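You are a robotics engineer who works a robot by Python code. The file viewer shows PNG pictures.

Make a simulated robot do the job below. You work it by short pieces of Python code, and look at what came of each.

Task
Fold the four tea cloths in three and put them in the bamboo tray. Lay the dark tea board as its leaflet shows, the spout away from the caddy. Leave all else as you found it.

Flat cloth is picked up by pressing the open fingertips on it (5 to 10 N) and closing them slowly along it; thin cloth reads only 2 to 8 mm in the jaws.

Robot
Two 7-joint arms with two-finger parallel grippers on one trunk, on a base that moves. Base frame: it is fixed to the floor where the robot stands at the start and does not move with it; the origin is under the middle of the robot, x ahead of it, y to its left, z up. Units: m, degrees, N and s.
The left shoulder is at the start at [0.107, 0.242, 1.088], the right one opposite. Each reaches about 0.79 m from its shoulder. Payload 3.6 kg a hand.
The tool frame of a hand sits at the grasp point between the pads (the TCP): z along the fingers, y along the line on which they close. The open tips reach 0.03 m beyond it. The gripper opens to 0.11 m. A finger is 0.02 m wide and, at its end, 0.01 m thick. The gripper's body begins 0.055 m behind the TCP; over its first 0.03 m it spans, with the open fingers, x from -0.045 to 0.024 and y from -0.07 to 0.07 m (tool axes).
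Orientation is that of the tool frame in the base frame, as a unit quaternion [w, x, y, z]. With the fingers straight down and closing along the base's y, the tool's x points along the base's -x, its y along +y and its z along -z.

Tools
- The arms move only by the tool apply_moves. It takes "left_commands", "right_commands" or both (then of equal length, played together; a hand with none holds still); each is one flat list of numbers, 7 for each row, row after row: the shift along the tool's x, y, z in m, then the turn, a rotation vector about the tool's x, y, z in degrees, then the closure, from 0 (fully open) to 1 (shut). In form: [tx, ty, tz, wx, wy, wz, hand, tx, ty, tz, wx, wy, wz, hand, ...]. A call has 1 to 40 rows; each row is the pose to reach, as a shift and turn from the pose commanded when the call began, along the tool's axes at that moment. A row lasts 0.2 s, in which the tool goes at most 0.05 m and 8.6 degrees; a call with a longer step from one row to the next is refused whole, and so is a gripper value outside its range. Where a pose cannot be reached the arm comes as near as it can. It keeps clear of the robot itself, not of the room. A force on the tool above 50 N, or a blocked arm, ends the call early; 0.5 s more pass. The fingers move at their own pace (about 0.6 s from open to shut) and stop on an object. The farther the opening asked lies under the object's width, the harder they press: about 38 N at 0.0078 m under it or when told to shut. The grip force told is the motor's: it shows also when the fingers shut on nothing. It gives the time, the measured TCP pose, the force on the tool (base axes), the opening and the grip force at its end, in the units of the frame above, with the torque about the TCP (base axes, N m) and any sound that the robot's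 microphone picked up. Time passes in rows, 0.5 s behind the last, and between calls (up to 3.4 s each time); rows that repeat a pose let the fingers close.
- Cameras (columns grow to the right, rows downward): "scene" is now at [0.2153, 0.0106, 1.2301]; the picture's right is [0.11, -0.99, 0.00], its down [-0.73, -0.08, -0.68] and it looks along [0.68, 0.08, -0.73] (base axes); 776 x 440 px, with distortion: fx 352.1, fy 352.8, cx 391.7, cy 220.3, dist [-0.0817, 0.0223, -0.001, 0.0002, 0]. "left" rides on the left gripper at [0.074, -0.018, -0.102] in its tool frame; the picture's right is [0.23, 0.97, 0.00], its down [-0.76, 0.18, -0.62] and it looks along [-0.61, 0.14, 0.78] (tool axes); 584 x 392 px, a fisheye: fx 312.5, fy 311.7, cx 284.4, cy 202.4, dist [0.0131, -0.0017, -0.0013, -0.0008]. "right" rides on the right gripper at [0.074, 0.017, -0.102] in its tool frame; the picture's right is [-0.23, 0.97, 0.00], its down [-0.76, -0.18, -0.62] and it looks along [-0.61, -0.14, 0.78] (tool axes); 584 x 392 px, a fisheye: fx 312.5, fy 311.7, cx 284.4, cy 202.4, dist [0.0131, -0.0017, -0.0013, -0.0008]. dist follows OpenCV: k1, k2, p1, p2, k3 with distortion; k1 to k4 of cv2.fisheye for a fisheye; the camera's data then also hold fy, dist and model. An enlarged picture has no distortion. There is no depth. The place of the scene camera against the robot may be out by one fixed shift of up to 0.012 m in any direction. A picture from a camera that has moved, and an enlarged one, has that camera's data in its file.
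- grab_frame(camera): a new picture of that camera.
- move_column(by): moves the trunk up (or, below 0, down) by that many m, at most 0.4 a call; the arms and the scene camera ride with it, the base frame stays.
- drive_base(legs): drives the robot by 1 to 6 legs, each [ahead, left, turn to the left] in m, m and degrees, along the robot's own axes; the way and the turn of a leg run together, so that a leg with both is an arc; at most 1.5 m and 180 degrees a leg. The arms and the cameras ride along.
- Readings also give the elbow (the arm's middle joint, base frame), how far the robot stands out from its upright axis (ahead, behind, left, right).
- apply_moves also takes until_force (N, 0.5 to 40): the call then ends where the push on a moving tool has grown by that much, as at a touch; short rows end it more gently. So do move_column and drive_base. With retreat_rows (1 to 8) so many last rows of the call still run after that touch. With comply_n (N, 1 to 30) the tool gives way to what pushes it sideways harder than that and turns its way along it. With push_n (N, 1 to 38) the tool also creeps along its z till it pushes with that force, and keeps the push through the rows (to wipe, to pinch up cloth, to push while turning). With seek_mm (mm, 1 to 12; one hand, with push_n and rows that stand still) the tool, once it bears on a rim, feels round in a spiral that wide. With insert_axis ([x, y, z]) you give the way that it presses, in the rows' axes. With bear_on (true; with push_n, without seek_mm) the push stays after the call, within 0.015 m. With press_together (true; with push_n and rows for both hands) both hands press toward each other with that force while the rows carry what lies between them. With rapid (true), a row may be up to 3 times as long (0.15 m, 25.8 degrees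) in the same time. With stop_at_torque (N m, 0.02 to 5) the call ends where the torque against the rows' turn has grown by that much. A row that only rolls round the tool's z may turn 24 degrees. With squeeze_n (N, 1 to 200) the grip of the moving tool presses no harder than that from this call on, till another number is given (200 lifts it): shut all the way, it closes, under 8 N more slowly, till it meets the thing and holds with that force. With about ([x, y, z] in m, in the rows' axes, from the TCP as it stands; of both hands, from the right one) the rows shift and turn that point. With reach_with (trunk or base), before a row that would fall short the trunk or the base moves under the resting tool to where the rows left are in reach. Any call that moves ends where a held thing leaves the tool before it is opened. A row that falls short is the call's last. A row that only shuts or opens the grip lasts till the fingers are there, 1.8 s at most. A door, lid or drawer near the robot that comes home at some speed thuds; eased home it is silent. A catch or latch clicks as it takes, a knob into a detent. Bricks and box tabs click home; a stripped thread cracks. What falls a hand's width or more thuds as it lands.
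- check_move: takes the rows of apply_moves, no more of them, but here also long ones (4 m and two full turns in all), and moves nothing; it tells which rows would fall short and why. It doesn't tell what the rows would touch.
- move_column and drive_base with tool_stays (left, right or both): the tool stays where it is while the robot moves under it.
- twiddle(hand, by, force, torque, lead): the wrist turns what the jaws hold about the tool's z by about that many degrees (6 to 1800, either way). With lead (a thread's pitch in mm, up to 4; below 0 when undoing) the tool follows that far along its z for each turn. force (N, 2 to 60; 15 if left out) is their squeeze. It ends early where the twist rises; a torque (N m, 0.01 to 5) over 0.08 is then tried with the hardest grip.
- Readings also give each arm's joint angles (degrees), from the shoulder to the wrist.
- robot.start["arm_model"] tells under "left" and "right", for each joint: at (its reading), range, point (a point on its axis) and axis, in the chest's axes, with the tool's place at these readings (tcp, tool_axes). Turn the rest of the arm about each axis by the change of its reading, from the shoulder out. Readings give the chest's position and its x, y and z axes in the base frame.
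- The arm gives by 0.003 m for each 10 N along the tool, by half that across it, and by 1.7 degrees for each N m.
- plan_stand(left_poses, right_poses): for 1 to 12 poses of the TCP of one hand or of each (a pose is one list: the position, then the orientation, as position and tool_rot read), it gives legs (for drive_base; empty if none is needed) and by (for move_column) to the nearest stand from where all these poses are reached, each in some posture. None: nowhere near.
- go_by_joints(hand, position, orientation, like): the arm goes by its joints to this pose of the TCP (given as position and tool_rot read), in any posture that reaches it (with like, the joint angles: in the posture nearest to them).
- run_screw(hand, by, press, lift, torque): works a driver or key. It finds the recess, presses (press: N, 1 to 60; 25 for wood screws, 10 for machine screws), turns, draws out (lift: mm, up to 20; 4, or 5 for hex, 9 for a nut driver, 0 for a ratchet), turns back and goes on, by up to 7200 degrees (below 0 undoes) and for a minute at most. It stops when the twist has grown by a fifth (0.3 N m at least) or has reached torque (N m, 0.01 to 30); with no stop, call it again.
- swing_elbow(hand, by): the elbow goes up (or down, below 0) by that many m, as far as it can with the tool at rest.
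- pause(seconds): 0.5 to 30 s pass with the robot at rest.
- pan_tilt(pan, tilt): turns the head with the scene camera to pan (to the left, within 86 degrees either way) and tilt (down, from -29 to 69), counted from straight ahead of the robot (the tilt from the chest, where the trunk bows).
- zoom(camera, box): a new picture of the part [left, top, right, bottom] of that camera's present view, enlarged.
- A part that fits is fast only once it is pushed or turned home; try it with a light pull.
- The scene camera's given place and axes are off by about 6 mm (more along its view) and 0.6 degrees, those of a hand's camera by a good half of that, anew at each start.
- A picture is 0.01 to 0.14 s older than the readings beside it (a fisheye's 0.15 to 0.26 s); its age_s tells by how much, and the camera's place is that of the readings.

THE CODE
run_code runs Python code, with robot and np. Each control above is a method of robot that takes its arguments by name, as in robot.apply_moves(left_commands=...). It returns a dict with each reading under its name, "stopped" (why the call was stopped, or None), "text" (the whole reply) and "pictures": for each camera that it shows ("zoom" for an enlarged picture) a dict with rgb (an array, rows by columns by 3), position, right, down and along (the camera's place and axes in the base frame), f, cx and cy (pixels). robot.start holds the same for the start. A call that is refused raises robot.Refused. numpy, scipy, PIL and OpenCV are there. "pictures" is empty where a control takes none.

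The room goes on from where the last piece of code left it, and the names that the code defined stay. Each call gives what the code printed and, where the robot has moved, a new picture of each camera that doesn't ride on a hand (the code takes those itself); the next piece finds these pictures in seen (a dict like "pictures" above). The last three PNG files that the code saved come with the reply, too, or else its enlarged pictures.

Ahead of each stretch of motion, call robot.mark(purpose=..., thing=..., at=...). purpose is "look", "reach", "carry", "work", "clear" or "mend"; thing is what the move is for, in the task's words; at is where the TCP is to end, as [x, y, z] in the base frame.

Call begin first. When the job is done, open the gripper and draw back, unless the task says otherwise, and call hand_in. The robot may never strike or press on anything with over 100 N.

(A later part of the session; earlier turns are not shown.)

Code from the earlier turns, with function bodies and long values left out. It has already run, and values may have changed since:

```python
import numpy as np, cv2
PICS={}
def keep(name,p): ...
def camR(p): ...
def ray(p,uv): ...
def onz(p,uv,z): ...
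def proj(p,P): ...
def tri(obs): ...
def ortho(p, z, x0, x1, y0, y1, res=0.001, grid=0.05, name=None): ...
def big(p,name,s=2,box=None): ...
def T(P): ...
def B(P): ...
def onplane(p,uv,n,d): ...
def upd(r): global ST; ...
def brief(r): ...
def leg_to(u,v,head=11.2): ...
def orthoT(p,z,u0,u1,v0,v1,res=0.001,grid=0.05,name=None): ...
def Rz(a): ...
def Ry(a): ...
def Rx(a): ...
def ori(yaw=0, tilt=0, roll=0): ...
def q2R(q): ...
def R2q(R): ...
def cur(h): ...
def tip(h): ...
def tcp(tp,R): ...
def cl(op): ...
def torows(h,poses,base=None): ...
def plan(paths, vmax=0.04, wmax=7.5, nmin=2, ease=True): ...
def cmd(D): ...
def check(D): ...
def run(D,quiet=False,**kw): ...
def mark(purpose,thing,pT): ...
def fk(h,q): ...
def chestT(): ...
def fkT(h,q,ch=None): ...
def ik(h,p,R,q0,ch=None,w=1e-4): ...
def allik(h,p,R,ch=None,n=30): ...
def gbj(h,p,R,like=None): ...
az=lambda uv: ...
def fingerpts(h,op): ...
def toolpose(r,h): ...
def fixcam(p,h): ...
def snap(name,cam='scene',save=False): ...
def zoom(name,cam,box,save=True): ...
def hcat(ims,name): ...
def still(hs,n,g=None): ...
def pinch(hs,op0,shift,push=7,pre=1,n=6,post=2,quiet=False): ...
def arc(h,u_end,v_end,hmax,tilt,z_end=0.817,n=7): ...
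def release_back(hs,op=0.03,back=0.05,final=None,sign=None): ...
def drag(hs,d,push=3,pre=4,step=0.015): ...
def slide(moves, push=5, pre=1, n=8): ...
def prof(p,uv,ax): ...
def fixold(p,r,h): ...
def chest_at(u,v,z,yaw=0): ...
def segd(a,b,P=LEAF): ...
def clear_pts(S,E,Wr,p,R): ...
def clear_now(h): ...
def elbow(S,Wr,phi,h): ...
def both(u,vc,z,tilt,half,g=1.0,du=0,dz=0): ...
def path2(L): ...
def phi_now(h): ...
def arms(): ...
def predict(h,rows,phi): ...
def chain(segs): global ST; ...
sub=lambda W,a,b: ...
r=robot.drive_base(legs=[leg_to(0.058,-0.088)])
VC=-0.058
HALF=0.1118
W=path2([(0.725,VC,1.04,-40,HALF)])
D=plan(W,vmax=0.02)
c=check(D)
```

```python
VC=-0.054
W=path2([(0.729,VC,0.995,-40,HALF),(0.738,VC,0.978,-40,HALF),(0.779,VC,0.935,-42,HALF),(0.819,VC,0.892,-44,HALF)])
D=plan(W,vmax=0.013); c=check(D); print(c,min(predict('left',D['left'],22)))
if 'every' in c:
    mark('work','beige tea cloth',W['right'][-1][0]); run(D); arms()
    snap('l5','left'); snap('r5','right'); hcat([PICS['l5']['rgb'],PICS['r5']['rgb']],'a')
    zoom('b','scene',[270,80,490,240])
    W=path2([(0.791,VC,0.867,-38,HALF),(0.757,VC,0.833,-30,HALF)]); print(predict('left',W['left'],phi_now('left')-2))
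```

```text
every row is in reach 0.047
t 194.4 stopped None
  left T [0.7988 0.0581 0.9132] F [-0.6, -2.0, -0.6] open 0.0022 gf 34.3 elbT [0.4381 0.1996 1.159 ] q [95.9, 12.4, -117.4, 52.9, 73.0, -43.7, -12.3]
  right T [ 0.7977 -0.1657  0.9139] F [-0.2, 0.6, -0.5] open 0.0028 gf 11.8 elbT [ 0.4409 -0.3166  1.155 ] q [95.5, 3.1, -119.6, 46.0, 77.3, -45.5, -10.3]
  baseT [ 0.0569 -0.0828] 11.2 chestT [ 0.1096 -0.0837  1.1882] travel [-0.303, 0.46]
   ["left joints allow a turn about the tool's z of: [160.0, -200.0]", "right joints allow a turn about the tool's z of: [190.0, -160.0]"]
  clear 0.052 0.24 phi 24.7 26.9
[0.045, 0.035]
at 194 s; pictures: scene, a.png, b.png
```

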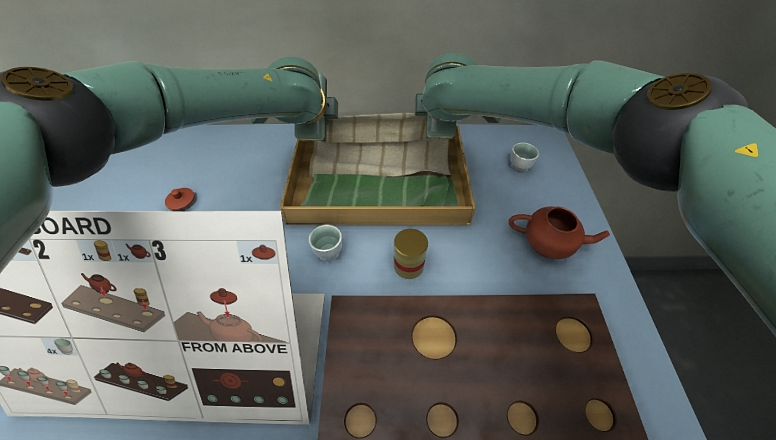

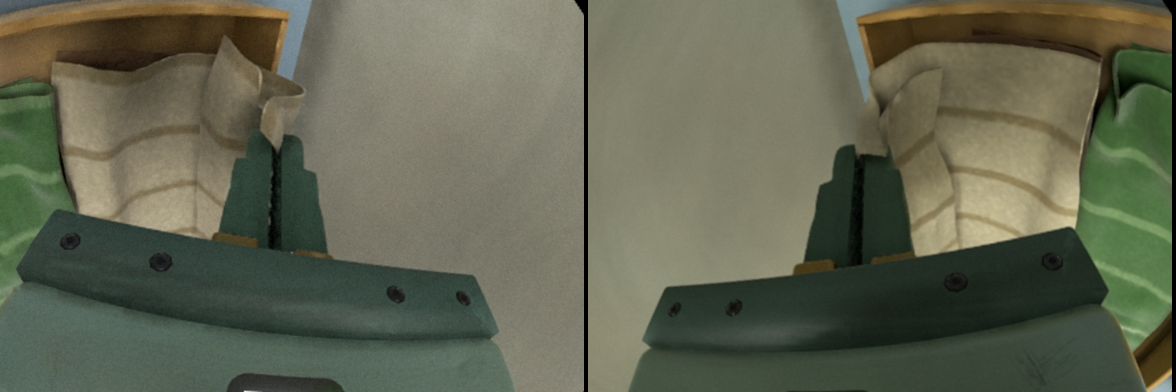

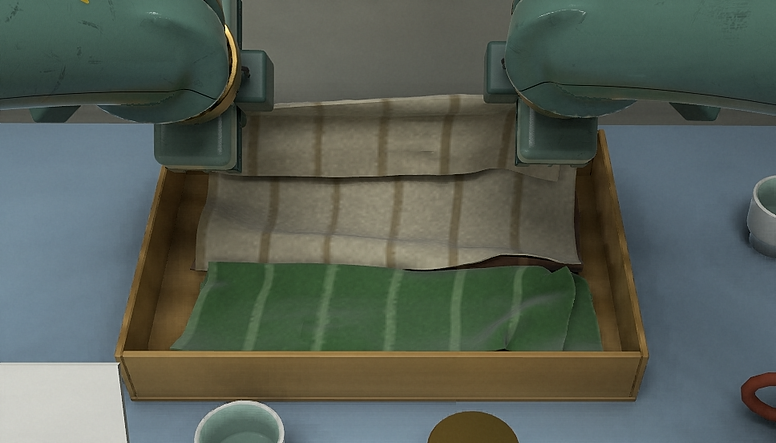

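```python
W=path2([(0.810,VC,0.879,-42,HALF),(0.785,VC,0.858,-36,HALF),(0.754,VC,0.833,-30,HALF)])
D=plan(W,vmax=0.012); run(D); arms()
snap('l5','left'); snap('r5','right'); hcat([PICS['l5']['rgb'],PICS['r5']['rgb']],'a')
zoom('b','scene',[270,80,490,240]);
```

```text
t 196.8 stopped None
  left T [0.7395 0.0586 0.8591] F [0.6, -2.3, 0.7] open 0.0022 gf 34.4 elbT [0.4337 0.2139 1.15  ] q [93.9, 15.0, -118.0, 59.8, 84.9, -50.8, -15.0]
  right T [ 0.7402 -0.1656  0.8586] F [-0.2, 1.7, -0.4] open 0.0028 gf 12.0 elbT [ 0.4396 -0.3296  1.1461] q [93.3, 5.5, -119.7, 52.9, 88.3, -52.3, -12.0]
  baseT [ 0.0569 -0.0828] 11.2 chestT [ 0.1093 -0.0835  1.1903] travel [-0.303, 0.46]
   ["left joints allow a turn about the tool's z of: [150.0, -190.0]", "right joints allow a turn about the tool's z of: [180.0, -160.0]"]
  clear 0.038 0.225 phi 24.2 25.7
at 197 s; pictures: scene, a.png, b.png
```

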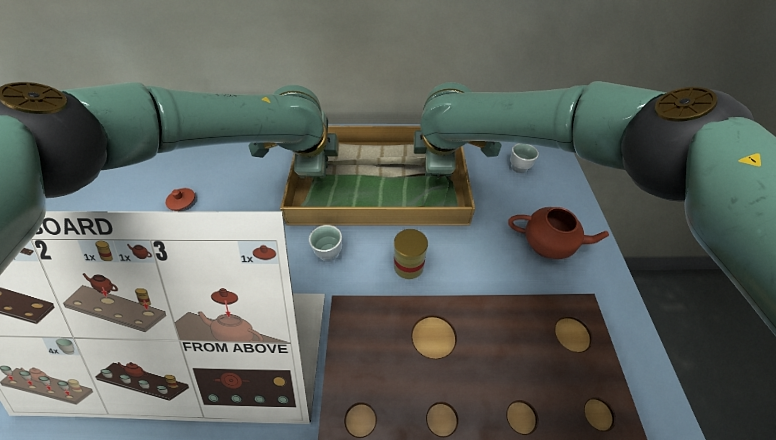

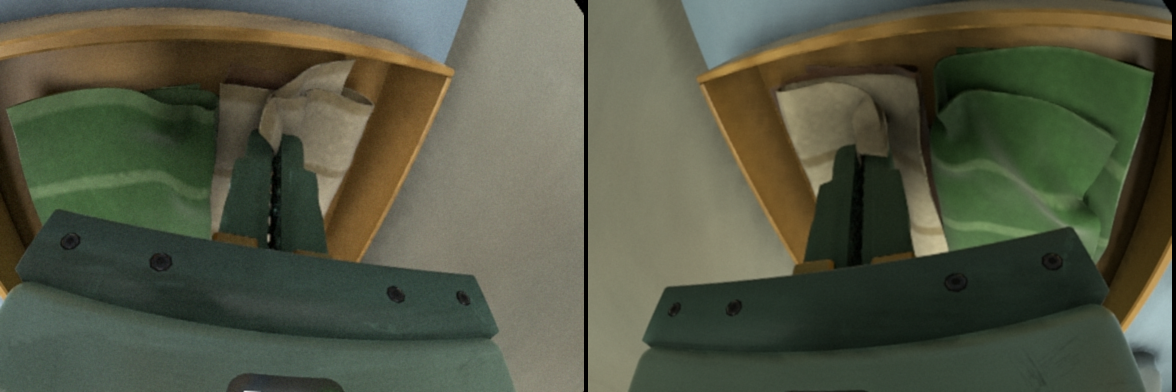

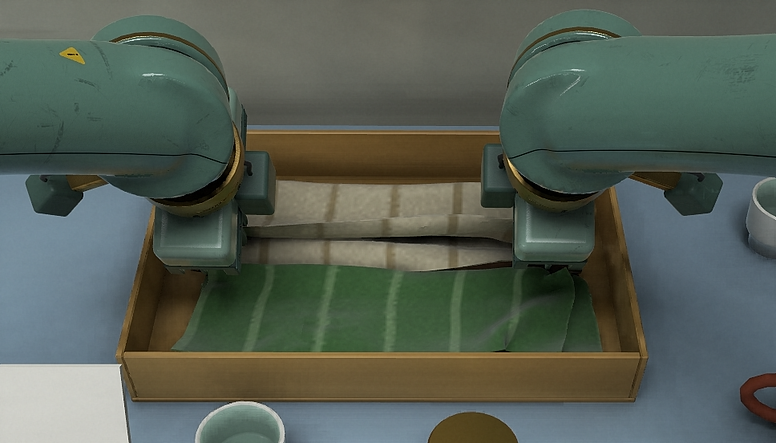

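```python
g=cl(0.02)
W=path2([(0.762,VC,0.838,-30,HALF,g),(0.742,VC,0.837,-24,HALF,g),(0.715,VC,0.838,-18,HALF,g),(0.70,VC,0.868,-16,HALF,g),(0.69,VC,0.96,-18,HALF+0.03,g),(0.66,VC,1.08,-25,HALF+0.06,g)])
D=chain([(sub(W,0,1),dict(vmax=0.01,nmin=3,ease=False)),(sub(W,1,4),dict(vmax=0.013,ease=False)),(sub(W,4,6),dict(vmax=0.035))])
c=check(D); print(len(D['left']),c,min(predict('left',D['left'],22)))
if 'every' in c:
    mark('clear','beige tea cloth',W['right'][-1][0]); run(D); arms()
    Z=zoom('b','scene',[270,100,490,240]); orthoT(Z,0.822,0.6,0.88,-0.26,0.14,res=0.0005,grid=0.02,name='c')
    a=zoom('a1','left',[130,10,350,230],False); b=zoom('b1','right',[210,20,430,240],False); hcat([a['rgb'],b['rgb']],'a')
```

```text
17 every row is in reach 0.035
t 201.2 stopped None
  left T [0.6474 0.1171 1.1076] F [-0.2, -0.1, 0.3] open 0.0202 gf 0.0 elbT [0.3672 0.3248 1.2999] q [126.0, 37.1, -112.4, 94.5, 114.2, -82.1, -9.6]
  right T [ 0.6479 -0.2252  1.1082] F [0.2, -0.4, -0.2] open 0.0199 gf 0.1 elbT [ 0.3885 -0.4521  1.3081] q [125.5, 28.8, -111.5, 91.8, 115.2, -82.4, -4.3]
  baseT [ 0.0569 -0.0828] 11.2 chestT [ 0.1091 -0.0836  1.1897] travel [-0.303, 0.46]
   ["left joints allow a turn about the tool's z of: [170.0, -200.0]", "right joints allow a turn about the tool's z of: [190.0, -180.0]"]
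  clear 0.116 0.243 phi 18.9 21.9
at 201 s; pictures: scene, b.png, c.png, a.png
```

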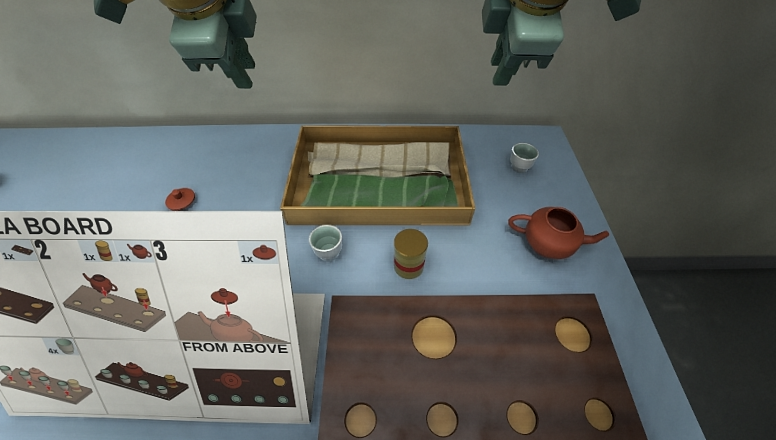

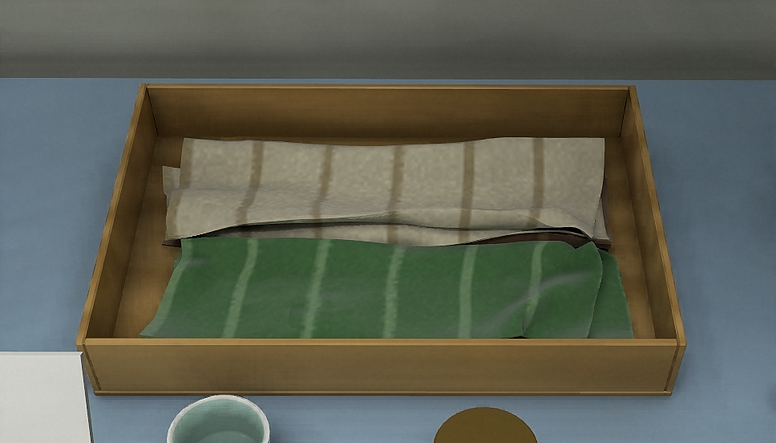

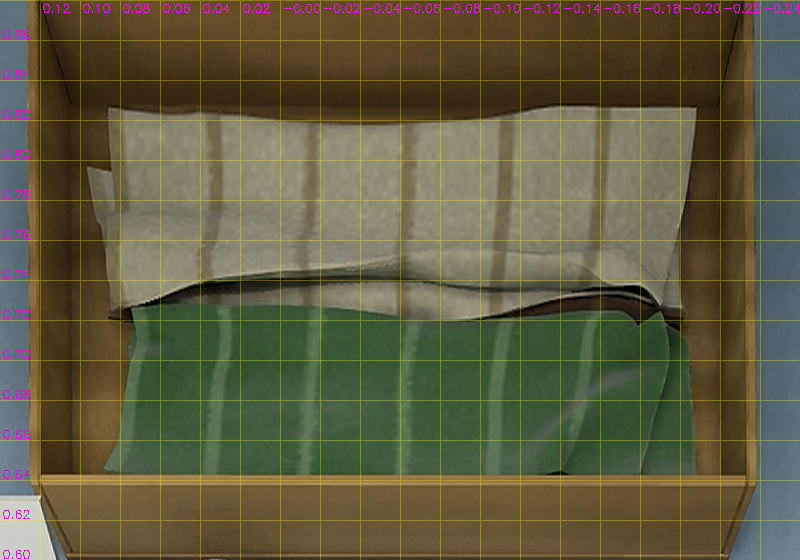

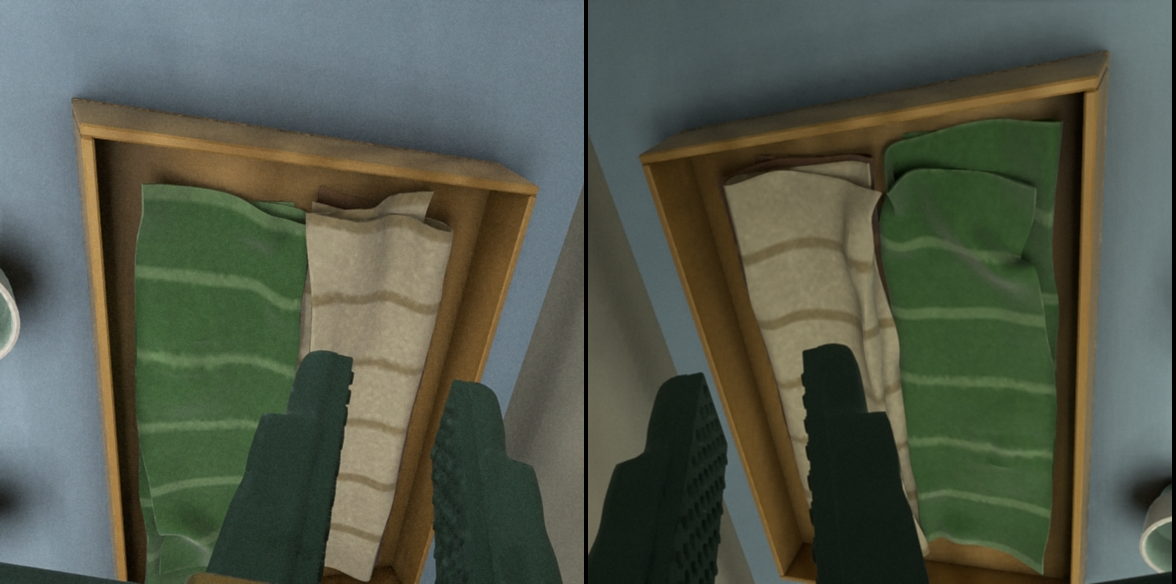

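```python
mark('reach','red tea cloth',[0.63,1.0,1.1])
r=robot.drive_base(legs=[leg_to(0.032,0.805)]); brief(r); arms()
S=snap('s8'); c=proj(S,B([0.72,0.975,0.82]))[0]; print(c)
zoom('redS','scene',[c[0]-62,c[1]-42,c[0]+62,c[1]+42])
for h,nm in(('left','redL'),('right','redR')):
    p=snap('tmp',h); c=proj(p,B([0.72,0.975,0.82]))[0]; print(h,c); w=100 if h=='left' else 70
    try: zoom(nm,h,[max(0,c[0]-w),max(0,c[1]-w),min(584,c[0]+w),min(392,c[1]+w)])
    except Exception as e: print(e)
```

```text
t 206.9 stopped None
  left T [0.6261 1.0057 1.1076] F [-0.3, -0.6, -0.1] open 0.0202 gf 0.0 elbT [0.348  1.2166 1.3011] q [126.1, 37.2, -112.4, 94.5, 114.2, -82.2, -9.7]
  right T [0.6239 0.6631 1.108 ] F [0.0, -0.6, -0.2] open 0.0199 gf 0.1 elbT [0.3621 0.4389 1.3081] q [125.5, 28.8, -111.5, 91.8, 115.2, -82.4, -4.4]
  baseT [0.0362 0.8088] 10.9 chestT [0.0865 0.8096 1.1897] travel [-0.303, 0.46]
  clear 0.522 0.205 phi 18.9 21.9
[308.2431 170.4268]
left [247.5664  64.5989]
right [341.2067 226.1644]
at 207 s; pictures: scene, redS.png, redL.png, redR.png
```

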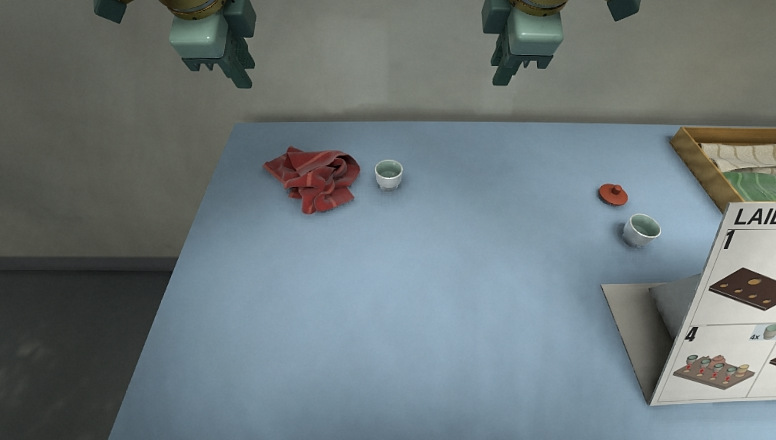

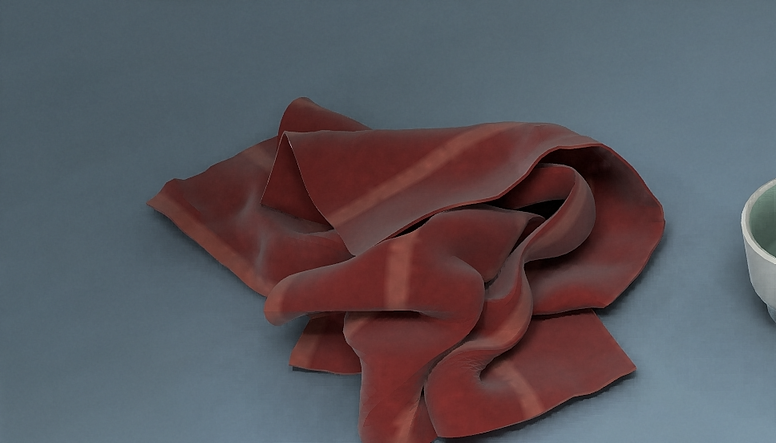

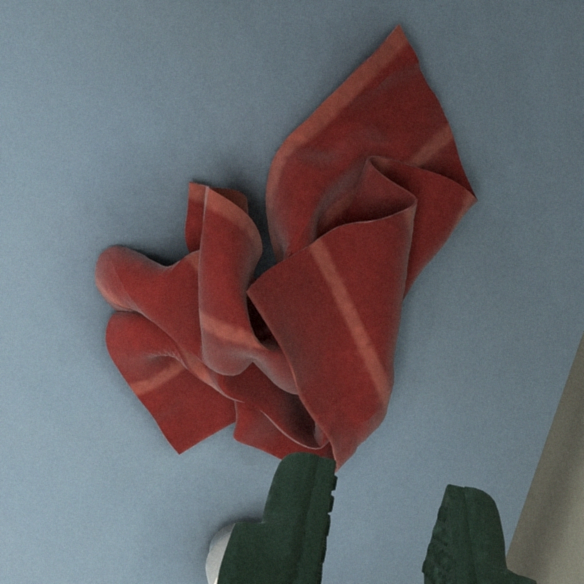

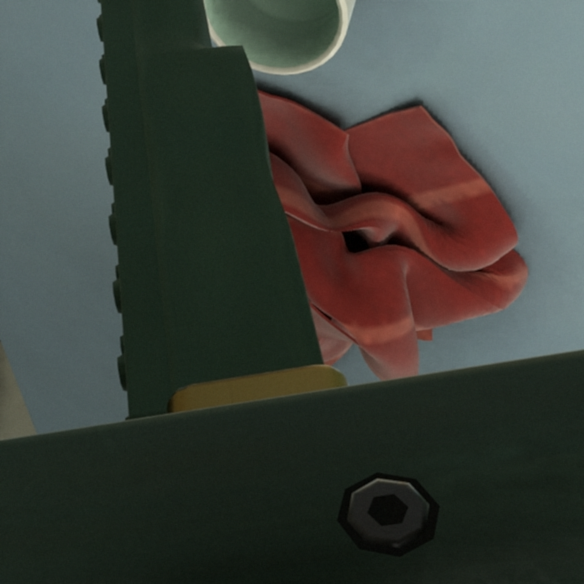

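```python
S_,L_,R_=PICS['redS'],PICS['redL'],PICS['redR']
for nm,obs in [('C1',[(S_,(148,204)),(L_,(399,25))]),('C2',[(S_,(636,370)),(L_,(180,454)),(R_,(422,103))]),('C3',[(S_,(353,256)),(L_,(247,292))]),('C4',[(S_,(289,365)),(L_,(190,183))]),
               ('C2 stripe',[(S_,(535,415)),(L_,(135,392)),(R_,(483,185))]),('overhang',[(S_,(275,325)),(L_,(207,186))])]:
    X,e=tri(obs); print(nm,T(X),np.round(e,4))
hcat([orthoT(S_,0.807,0.60,0.76,0.85,1.06,res=0.0004,grid=0.02),orthoT(L_,0.807,0.60,0.76,0.85,1.06,res=0.0004,grid=0.02)],'a')
zoom('b','scene',[280,170,360,220]);
```

```text
C1 [0.7494 1.0839 0.8037] [0.0015 0.0015]
C2 [0.6557 0.8773 0.8071] [0.0004 0.0033 0.0029]
C3 [0.6767 0.9784 0.8473] [0.0006 0.0006]
C4 [0.6598 1.0094 0.8055] [0.0004 0.0004]
C2 stripe [0.6321 0.9131 0.8098] [0.0009 0.0027 0.0021]
overhang [0.6638 1.0119 0.8228] [0.0011 0.0011]
at 207 s; pictures: a.png, b.png
```

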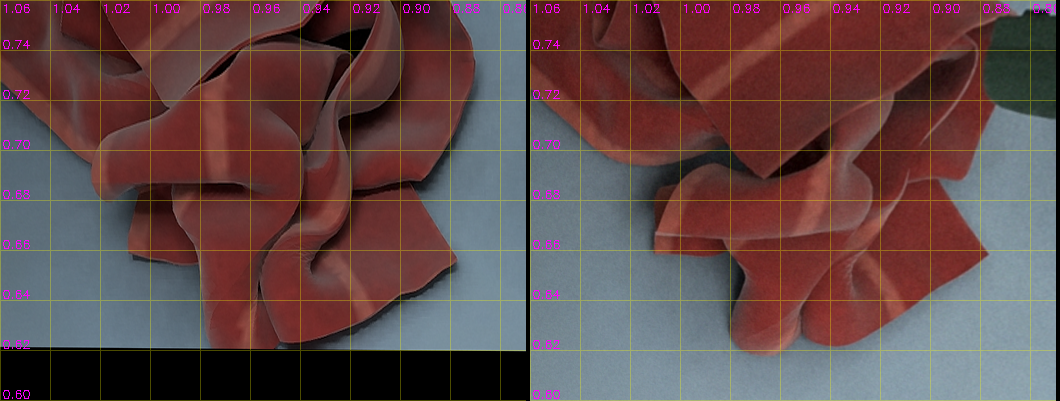

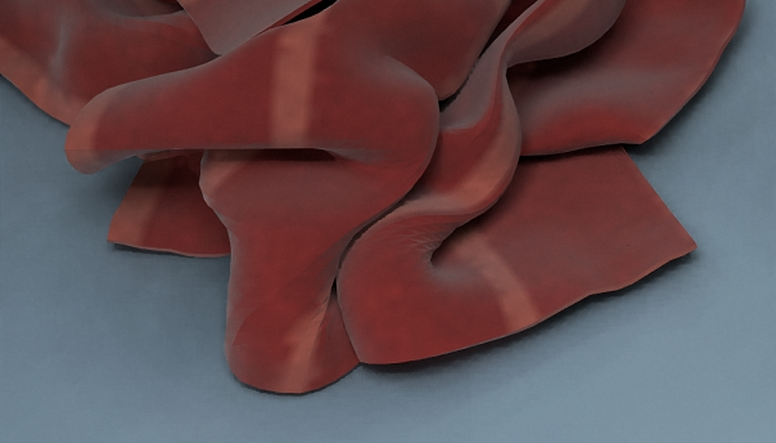

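```python
g=cl(0.004); RlA=ori(-90,-28,-6); RrA=ori(90,-25,25)
W={'left':[(tcp([0.635,1.003,0.92],RlA),RlA,g),(tcp([0.645,1.0,0.83],RlA),RlA,g),(tcp([0.655,1.0,0.818],RlA),RlA,g),(tcp([0.672,1.0,0.815],RlA),RlA,g)],
   'right':[(tcp([0.64,0.83,0.95],RrA),RrA,g),(tcp([0.652,0.892,0.85],RrA),RrA,g),(tcp([0.656,0.896,0.828],RrA),RrA,g),(tcp([0.659,0.899,0.816],RrA),RrA,g)]}
D=chain([(sub(W,0,2),dict(vmax=0.033)),(sub(W,2,4),dict(vmax=0.011,ease=False))]); c=check(D); print(c,predict('right',D['right'],10))
if 'every' in c:
    mark('reach','red tea cloth',W['right'][-1][0]); run(D); arms()
    a=zoom('a1','left',[170,50,390,230],False); b=zoom('b1','right',[170,50,390,230],False); hcat([a['rgb'],b['rgb']],'a')
    zoom('b','scene',[250,140,400,240])
```

```text
every row is in reach [0.171, 0.161, 0.149, 0.136, 0.123, 0.11, 0.098, 0.089, 0.085, 0.087, 0.094, 0.098, 0.1, 0.104, 0.108, 0.112]
t 210.5 stopped None
  left T [0.6575 1.0025 0.8416] F [0.3, -0.6, 0.2] open 0.0048 gf 0.0 elbT [0.3837 1.1953 1.149 ] q [93.0, 32.7, -116.0, 80.8, 75.8, -47.0, -12.3]
  right T [0.6474 0.8859 0.8413] F [0.5, -0.6, -0.4] open 0.0039 gf 0.2 elbT [0.4032 0.5949 1.1   ] q [83.4, -0.3, -104.6, 54.6, 87.1, -41.2, -21.8]
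  baseT [0.0362 0.8088] 10.9 chestT [0.0865 0.8093 1.1898] travel [-0.303, 0.46]
   ["left joints allow a turn about the tool's z of: [170.0, -190.0]", "right joints allow a turn about the tool's z of: [190.0, -150.0]"]
  clear 0.538 0.107 phi 20.6 6.3
at 211 s; pictures: scene, a.png, b.png
```

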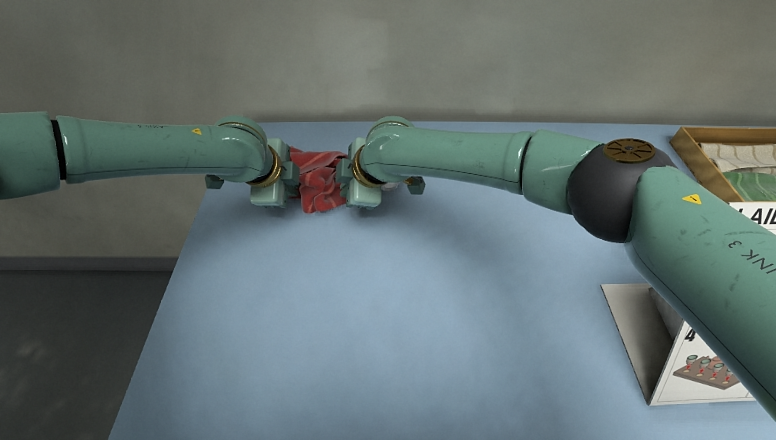

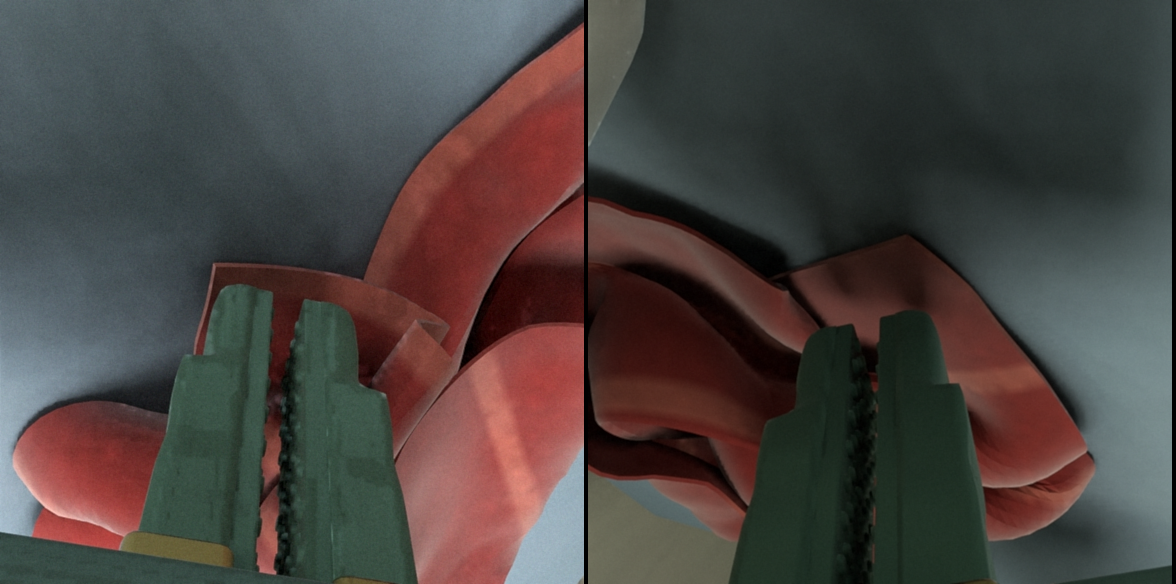

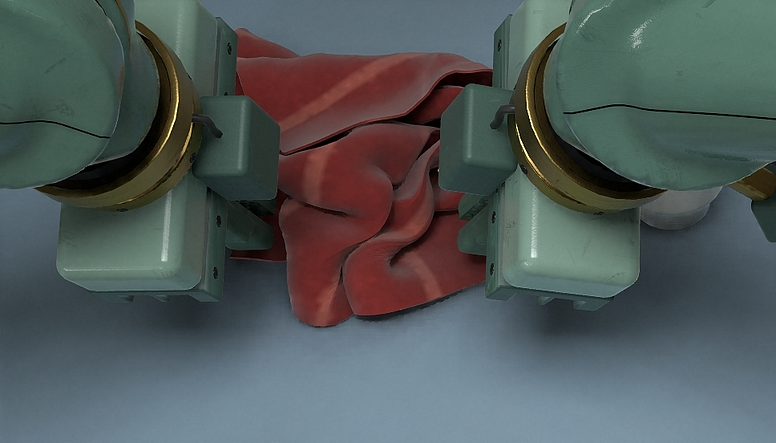

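```python
tl,tr=tip('left'),tip('right')
D=slide({'left':([0.55-tl[0],1.075-tl[1],-0.001],ori(-90,-18,-6)),'right':([0.545-tr[0],0.815-tr[1],-0.002],ori(90,-15,15))},pre=5,n=13)
c=check(D); print(c,predict('right',D['right'],0)[4:])
if 'every' in c:
    mark('work','red tea cloth',D['right'][-1][0]); run(D,push_n=5); arms()
    snap('l5','left'); snap('r5','right'); hcat([PICS['l5']['rgb'],PICS['r5']['rgb']],'a')
    zoom('b','scene',[210,140,440,290])
```

```text
every row is in reach [0.104, 0.094, 0.085, 0.077, 0.07, 0.063, 0.057, 0.051, 0.047, 0.042, 0.038, 0.035, 0.032, 0.029]
t 214.9 stopped None
  left T [0.551  1.0761 0.8352] F [3.1, -1.5, 18.7] open 0.0028 gf 0.0 elbT [0.3221 1.2777 1.163 ] q [95.5, 51.6, -119.1, 102.0, 78.7, -52.2, -13.6]
  right T [0.5537 0.825  0.8299] F [13.7, 18.7, 22.5] open 0.0008 gf 0.0 elbT [0.4074 0.5238 1.124 ] q [88.4, 12.5, -110.8, 84.8, 80.9, -55.1, 6.5]
  baseT [0.0362 0.8088] 10.9 chestT [0.0851 0.8103 1.19  ] travel [-0.303, 0.46]
   ["left joints allow a turn about the tool's z of: [160.0, -190.0]", "right joints allow a turn about the tool's z of: [170.0, -180.0]"]
  clear 0.594 0.058 phi 20.6 11.5
at 215 s; pictures: scene, a.png, b.png
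```

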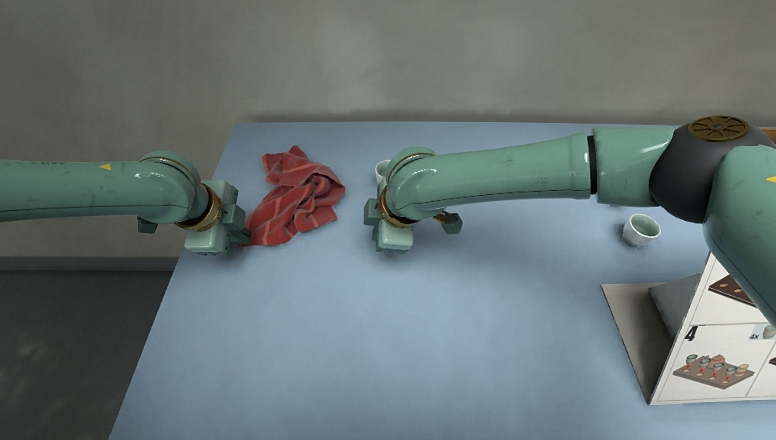

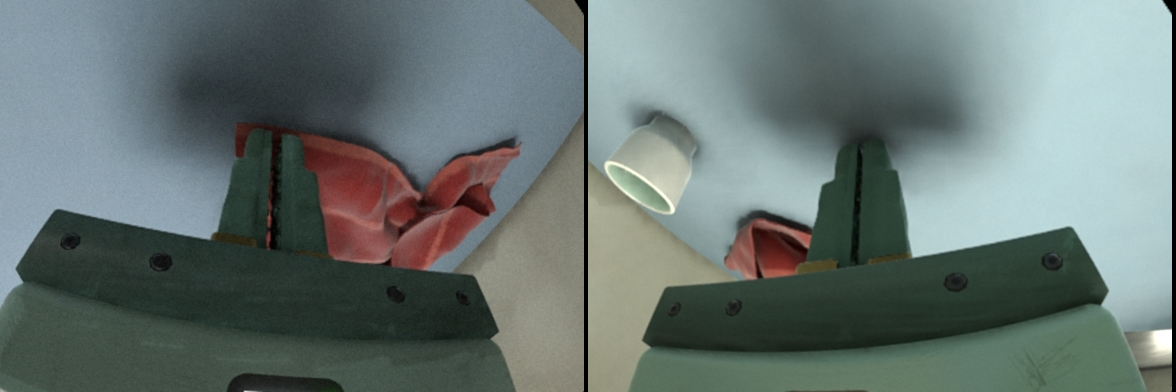

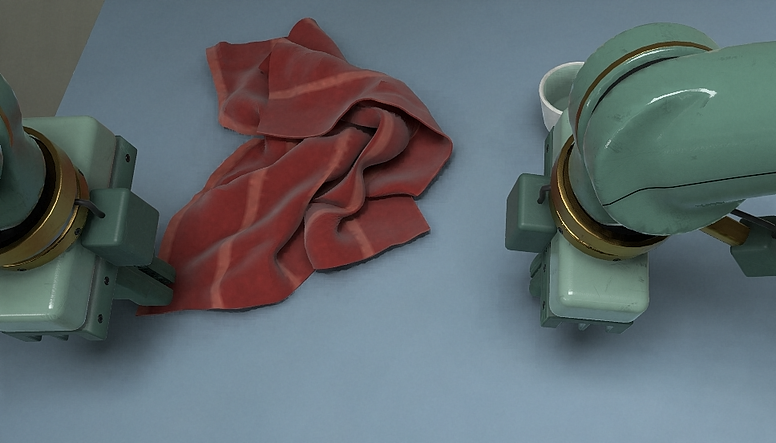

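```python
orthoT(PICS['b'],0.807,0.52,0.80,0.80,1.14,res=0.0004,grid=0.02,name='c'); print(tip('left'),tip('right'))
```

```text
[0.5606 1.0729 0.807 ] [0.5619 0.8334 0.8023]
at 215 s; pictures: c.png
```

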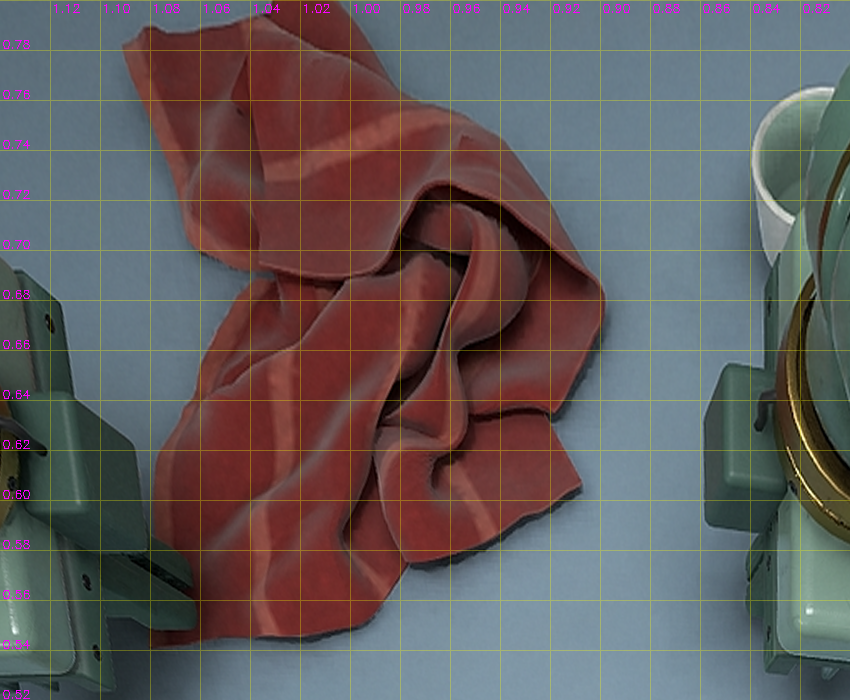

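```python
g=cl(0.004); RrA=ori(90,-15,15); pl,Rl=cur('left'); tr=tip('right')
pl2=pl+[0,0,0.0005]
W={'right':[(tcp([0.56,0.828,0.825],RrA),RrA,g),(tcp([0.605,0.922,0.832],RrA),RrA,g),(tcp([0.612,0.931,0.812],RrA),RrA,g)],'left':[(pl2,Rl,g)]*3}
mark('mend','red tea cloth',W['right'][-1][0]); run(plan(W,vmax=0.022))
run(still(['left','right'],6),push_n=5); print(tip('left'),tip('right'))
a=zoom('a1','left',[170,50,390,230],False); b=zoom('b1','right',[170,50,390,230],False); hcat([a['rgb'],b['rgb']],'a')
```

```text
t 217.1 stopped None
  left T [0.5501 1.0754 0.8355] F [1.6, 0.3, 16.1] open 0.0031 gf 0.1 elbT [0.3223 1.2777 1.1623] q [95.4, 51.5, -119.2, 101.8, 78.7, -52.2, -13.6]
  right T [0.5968 0.9147 0.8298] F [-2.6, -5.4, 11.0] open 0.0039 gf 0.1 elbT [0.3927 0.6501 1.1009] q [83.0, -10.7, -104.0, 47.1, 97.6, -62.7, -12.9]
  baseT [0.0361 0.8087] 10.8 chestT [0.0837 0.8081 1.1904] travel [-0.303, 0.46]
   ["left joints allow a turn about the tool's z of: [160.0, -190.0]", "right joints allow a turn about the tool's z of: [190.0, -160.0]"]
t 218.7 stopped None
  left T [0.5484 1.0761 0.8357] F [-0.1, -1.2, 7.1] open 0.0036 gf 0.0 elbT [0.3205 1.279  1.163 ] q [95.7, 52.0, -119.2, 102.6, 79.1, -52.7, -13.5]
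  right T [0.5967 0.9147 0.8299] F [-0.4, -2.2, 4.0] open 0.0039 gf 0.3 elbT [0.3943 0.6475 1.1022] q [83.3, -10.1, -104.1, 48.5, 97.3, -62.8, -12.0]
  baseT [0.0362 0.8088] 10.9 chestT [0.0857 0.8091 1.1898] travel [-0.303, 0.46]
   ["left joints allow a turn about the tool's z of: [160.0, -190.0]", "right joints allow a turn about the tool's z of: [190.0, -160.0]"]
[0.5577 1.073  0.8074] [0.6035 0.9217 0.8015]
at 219 s; pictures: scene, a.png
```

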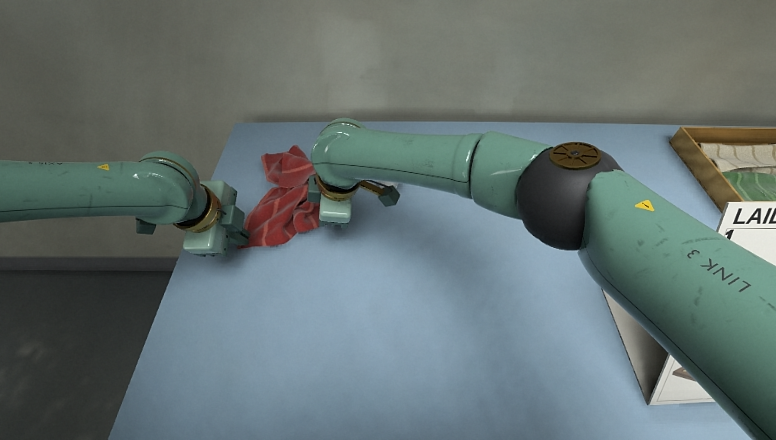

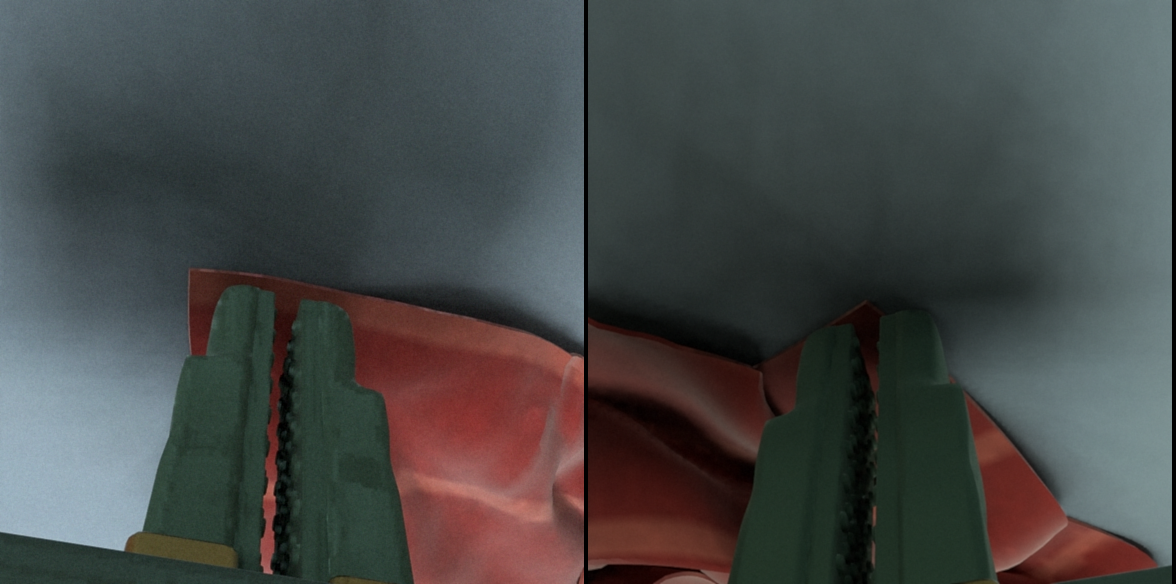

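```python
pl,Rl=cur('left'); pr,Rr=cur('right')
D={'right':[(pr+[0,0,0.010],Rr,g),(pr+[0.006,0.008,0.012],Rr,g),(pr+[0.010,0.013,0.008],Rr,g),(pr+[0.010,0.013,0.004],Rr,g)]}
run(D,quiet=True)
run(still(['left','right'],4),push_n=5); print(tip('left'),tip('right'))
a=zoom('a1','left',[170,50,390,230],False); b=zoom('b1','right',[170,50,390,230],False); hcat([a['rgb'],b['rgb']],'a')
```

```text
t 221.7 stopped None
  left T [0.5479 1.0766 0.8357] F [-0.9, -0.1, 7.4] open 0.0039 gf 0.0 elbT [0.3205 1.2792 1.163 ] q [95.7, 52.0, -119.2, 102.5, 79.2, -52.7, -13.6]
  right T [0.6082 0.9293 0.8313] F [0.4, -1.2, 3.9] open 0.0036 gf 0.1 elbT [0.3837 0.6765 1.097 ] q [81.5, -15.6, -101.6, 37.4, 99.0, -63.5, -18.5]
  baseT [0.0362 0.8088] 10.9 chestT [0.0853 0.809  1.19  ] travel [-0.303, 0.46]
   ["left joints allow a turn about the tool's z of: [160.0, -190.0]", "right joints allow a turn about the tool's z of: [190.0, -150.0]"]
[0.5572 1.0734 0.8074] [0.615  0.9364 0.803 ]
at 222 s; pictures: scene, a.png
```

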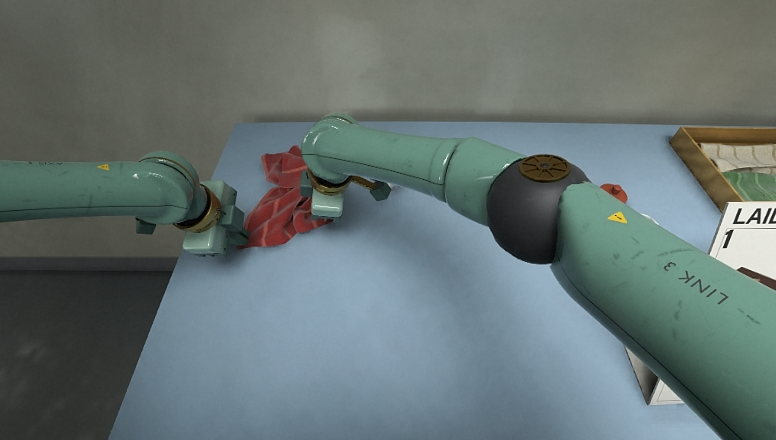

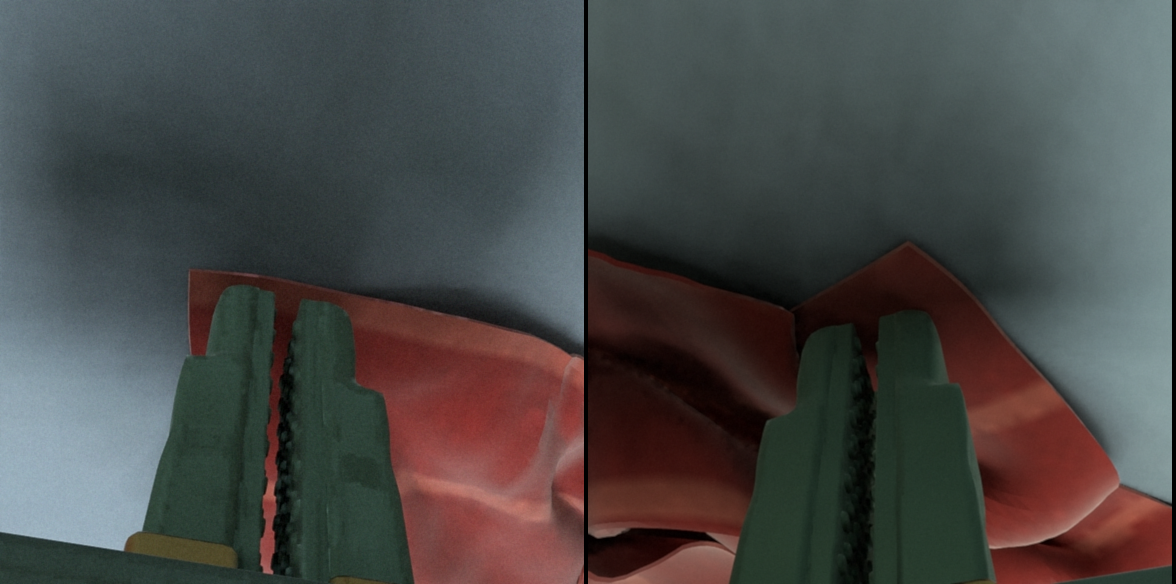

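```python
tl,tr=tip('left'),tip('right')
D=slide({'left':([0.53-tl[0],0,0],None),'right':([0.535-tr[0],0.822-tr[1],0],None)},pre=1,n=12)
c=check(D); print(c,predict('right',D['right'],5)[4:])
if 'every' in c:
    mark('work','red tea cloth',D['right'][-1][0]); run(D,push_n=5); arms(); print(tip('left'),tip('right'))
    snap('l5','left'); snap('r5','right'); hcat([PICS['l5']['rgb'],PICS['r5']['rgb']],'a')
    zoom('b','scene',[210,140,440,290])
```

```text
every row is in reach [0.122, 0.109, 0.097, 0.085, 0.075, 0.065, 0.056, 0.048, 0.041]
t 224.7 stopped None
  left T [0.5209 1.0767 0.8356] F [1.3, -0.6, 9.6] open 0.0034 gf 0.1 elbT [0.3066 1.2911 1.162 ] q [95.2, 55.3, -119.5, 108.8, 74.3, -54.5, -8.4]
  right T [0.5309 0.8188 0.8319] F [1.6, 2.6, 18.7] open 0.0031 gf 0.0 elbT [0.4054 0.5171 1.119 ] q [87.3, 13.9, -108.6, 88.8, 82.8, -61.7, 9.2]
  baseT [0.0362 0.8088] 10.9 chestT [0.0846 0.8093 1.1899] travel [-0.303, 0.46]
   ["left joints allow a turn about the tool's z of: [170.0, -180.0]", "right joints allow a turn about the tool's z of: [160.0, -180.0]"]
  clear 0.59 0.05 phi 19.8 8.6
[0.5303 1.0736 0.8073] [0.5379 0.8261 0.8037]
at 225 s; pictures: scene, a.png, b.png
```

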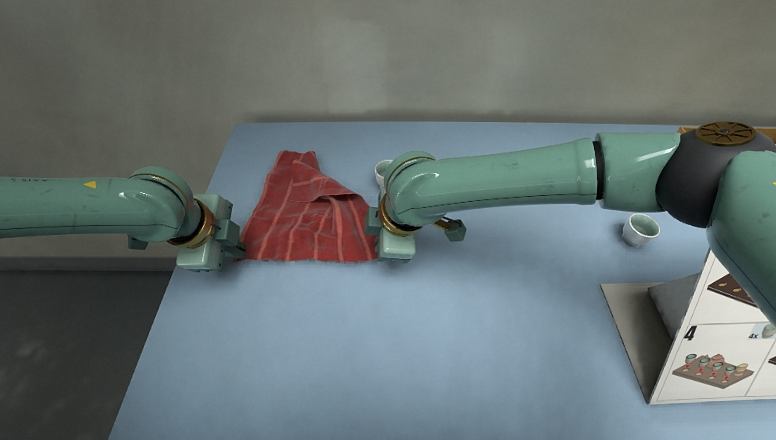

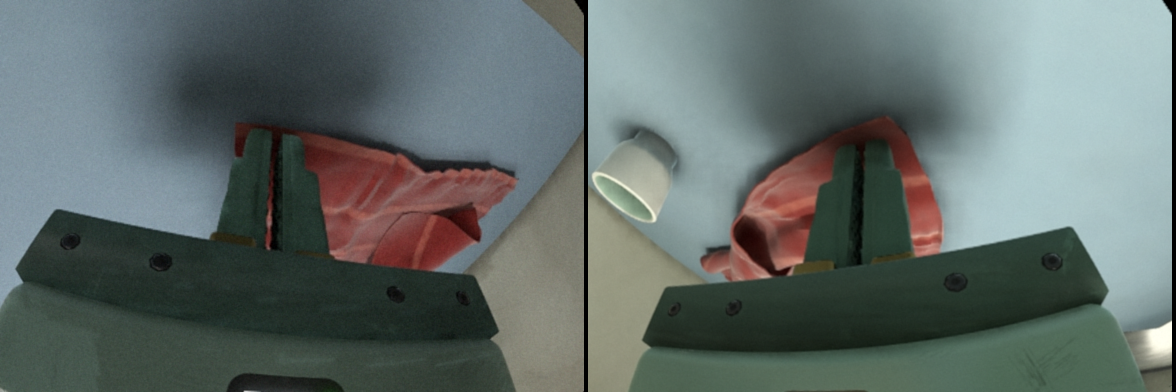

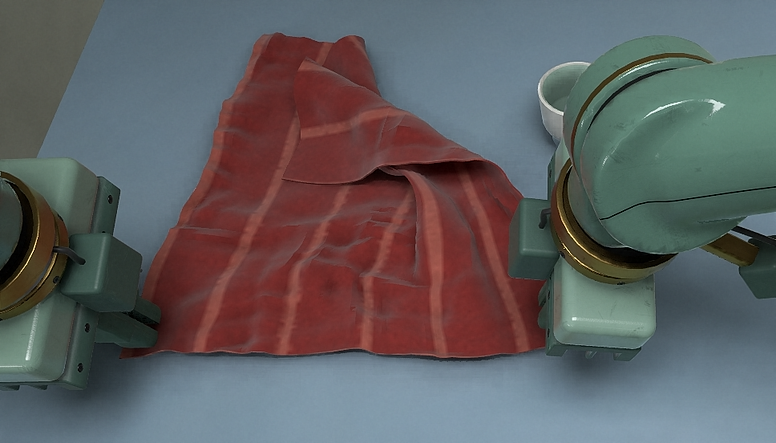

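```python
orthoT(PICS['b'],0.806,0.48,0.84,0.76,1.14,res=0.0004,grid=0.02,name='c')
z=zoom('b1','right',[110,70,380,290]); orthoT(z,0.805,0.48,0.74,0.76,1.0,res=0.0004,grid=0.02,name='a');
```

```text
at 225 s; pictures: c.png, b1.png, a.png
```

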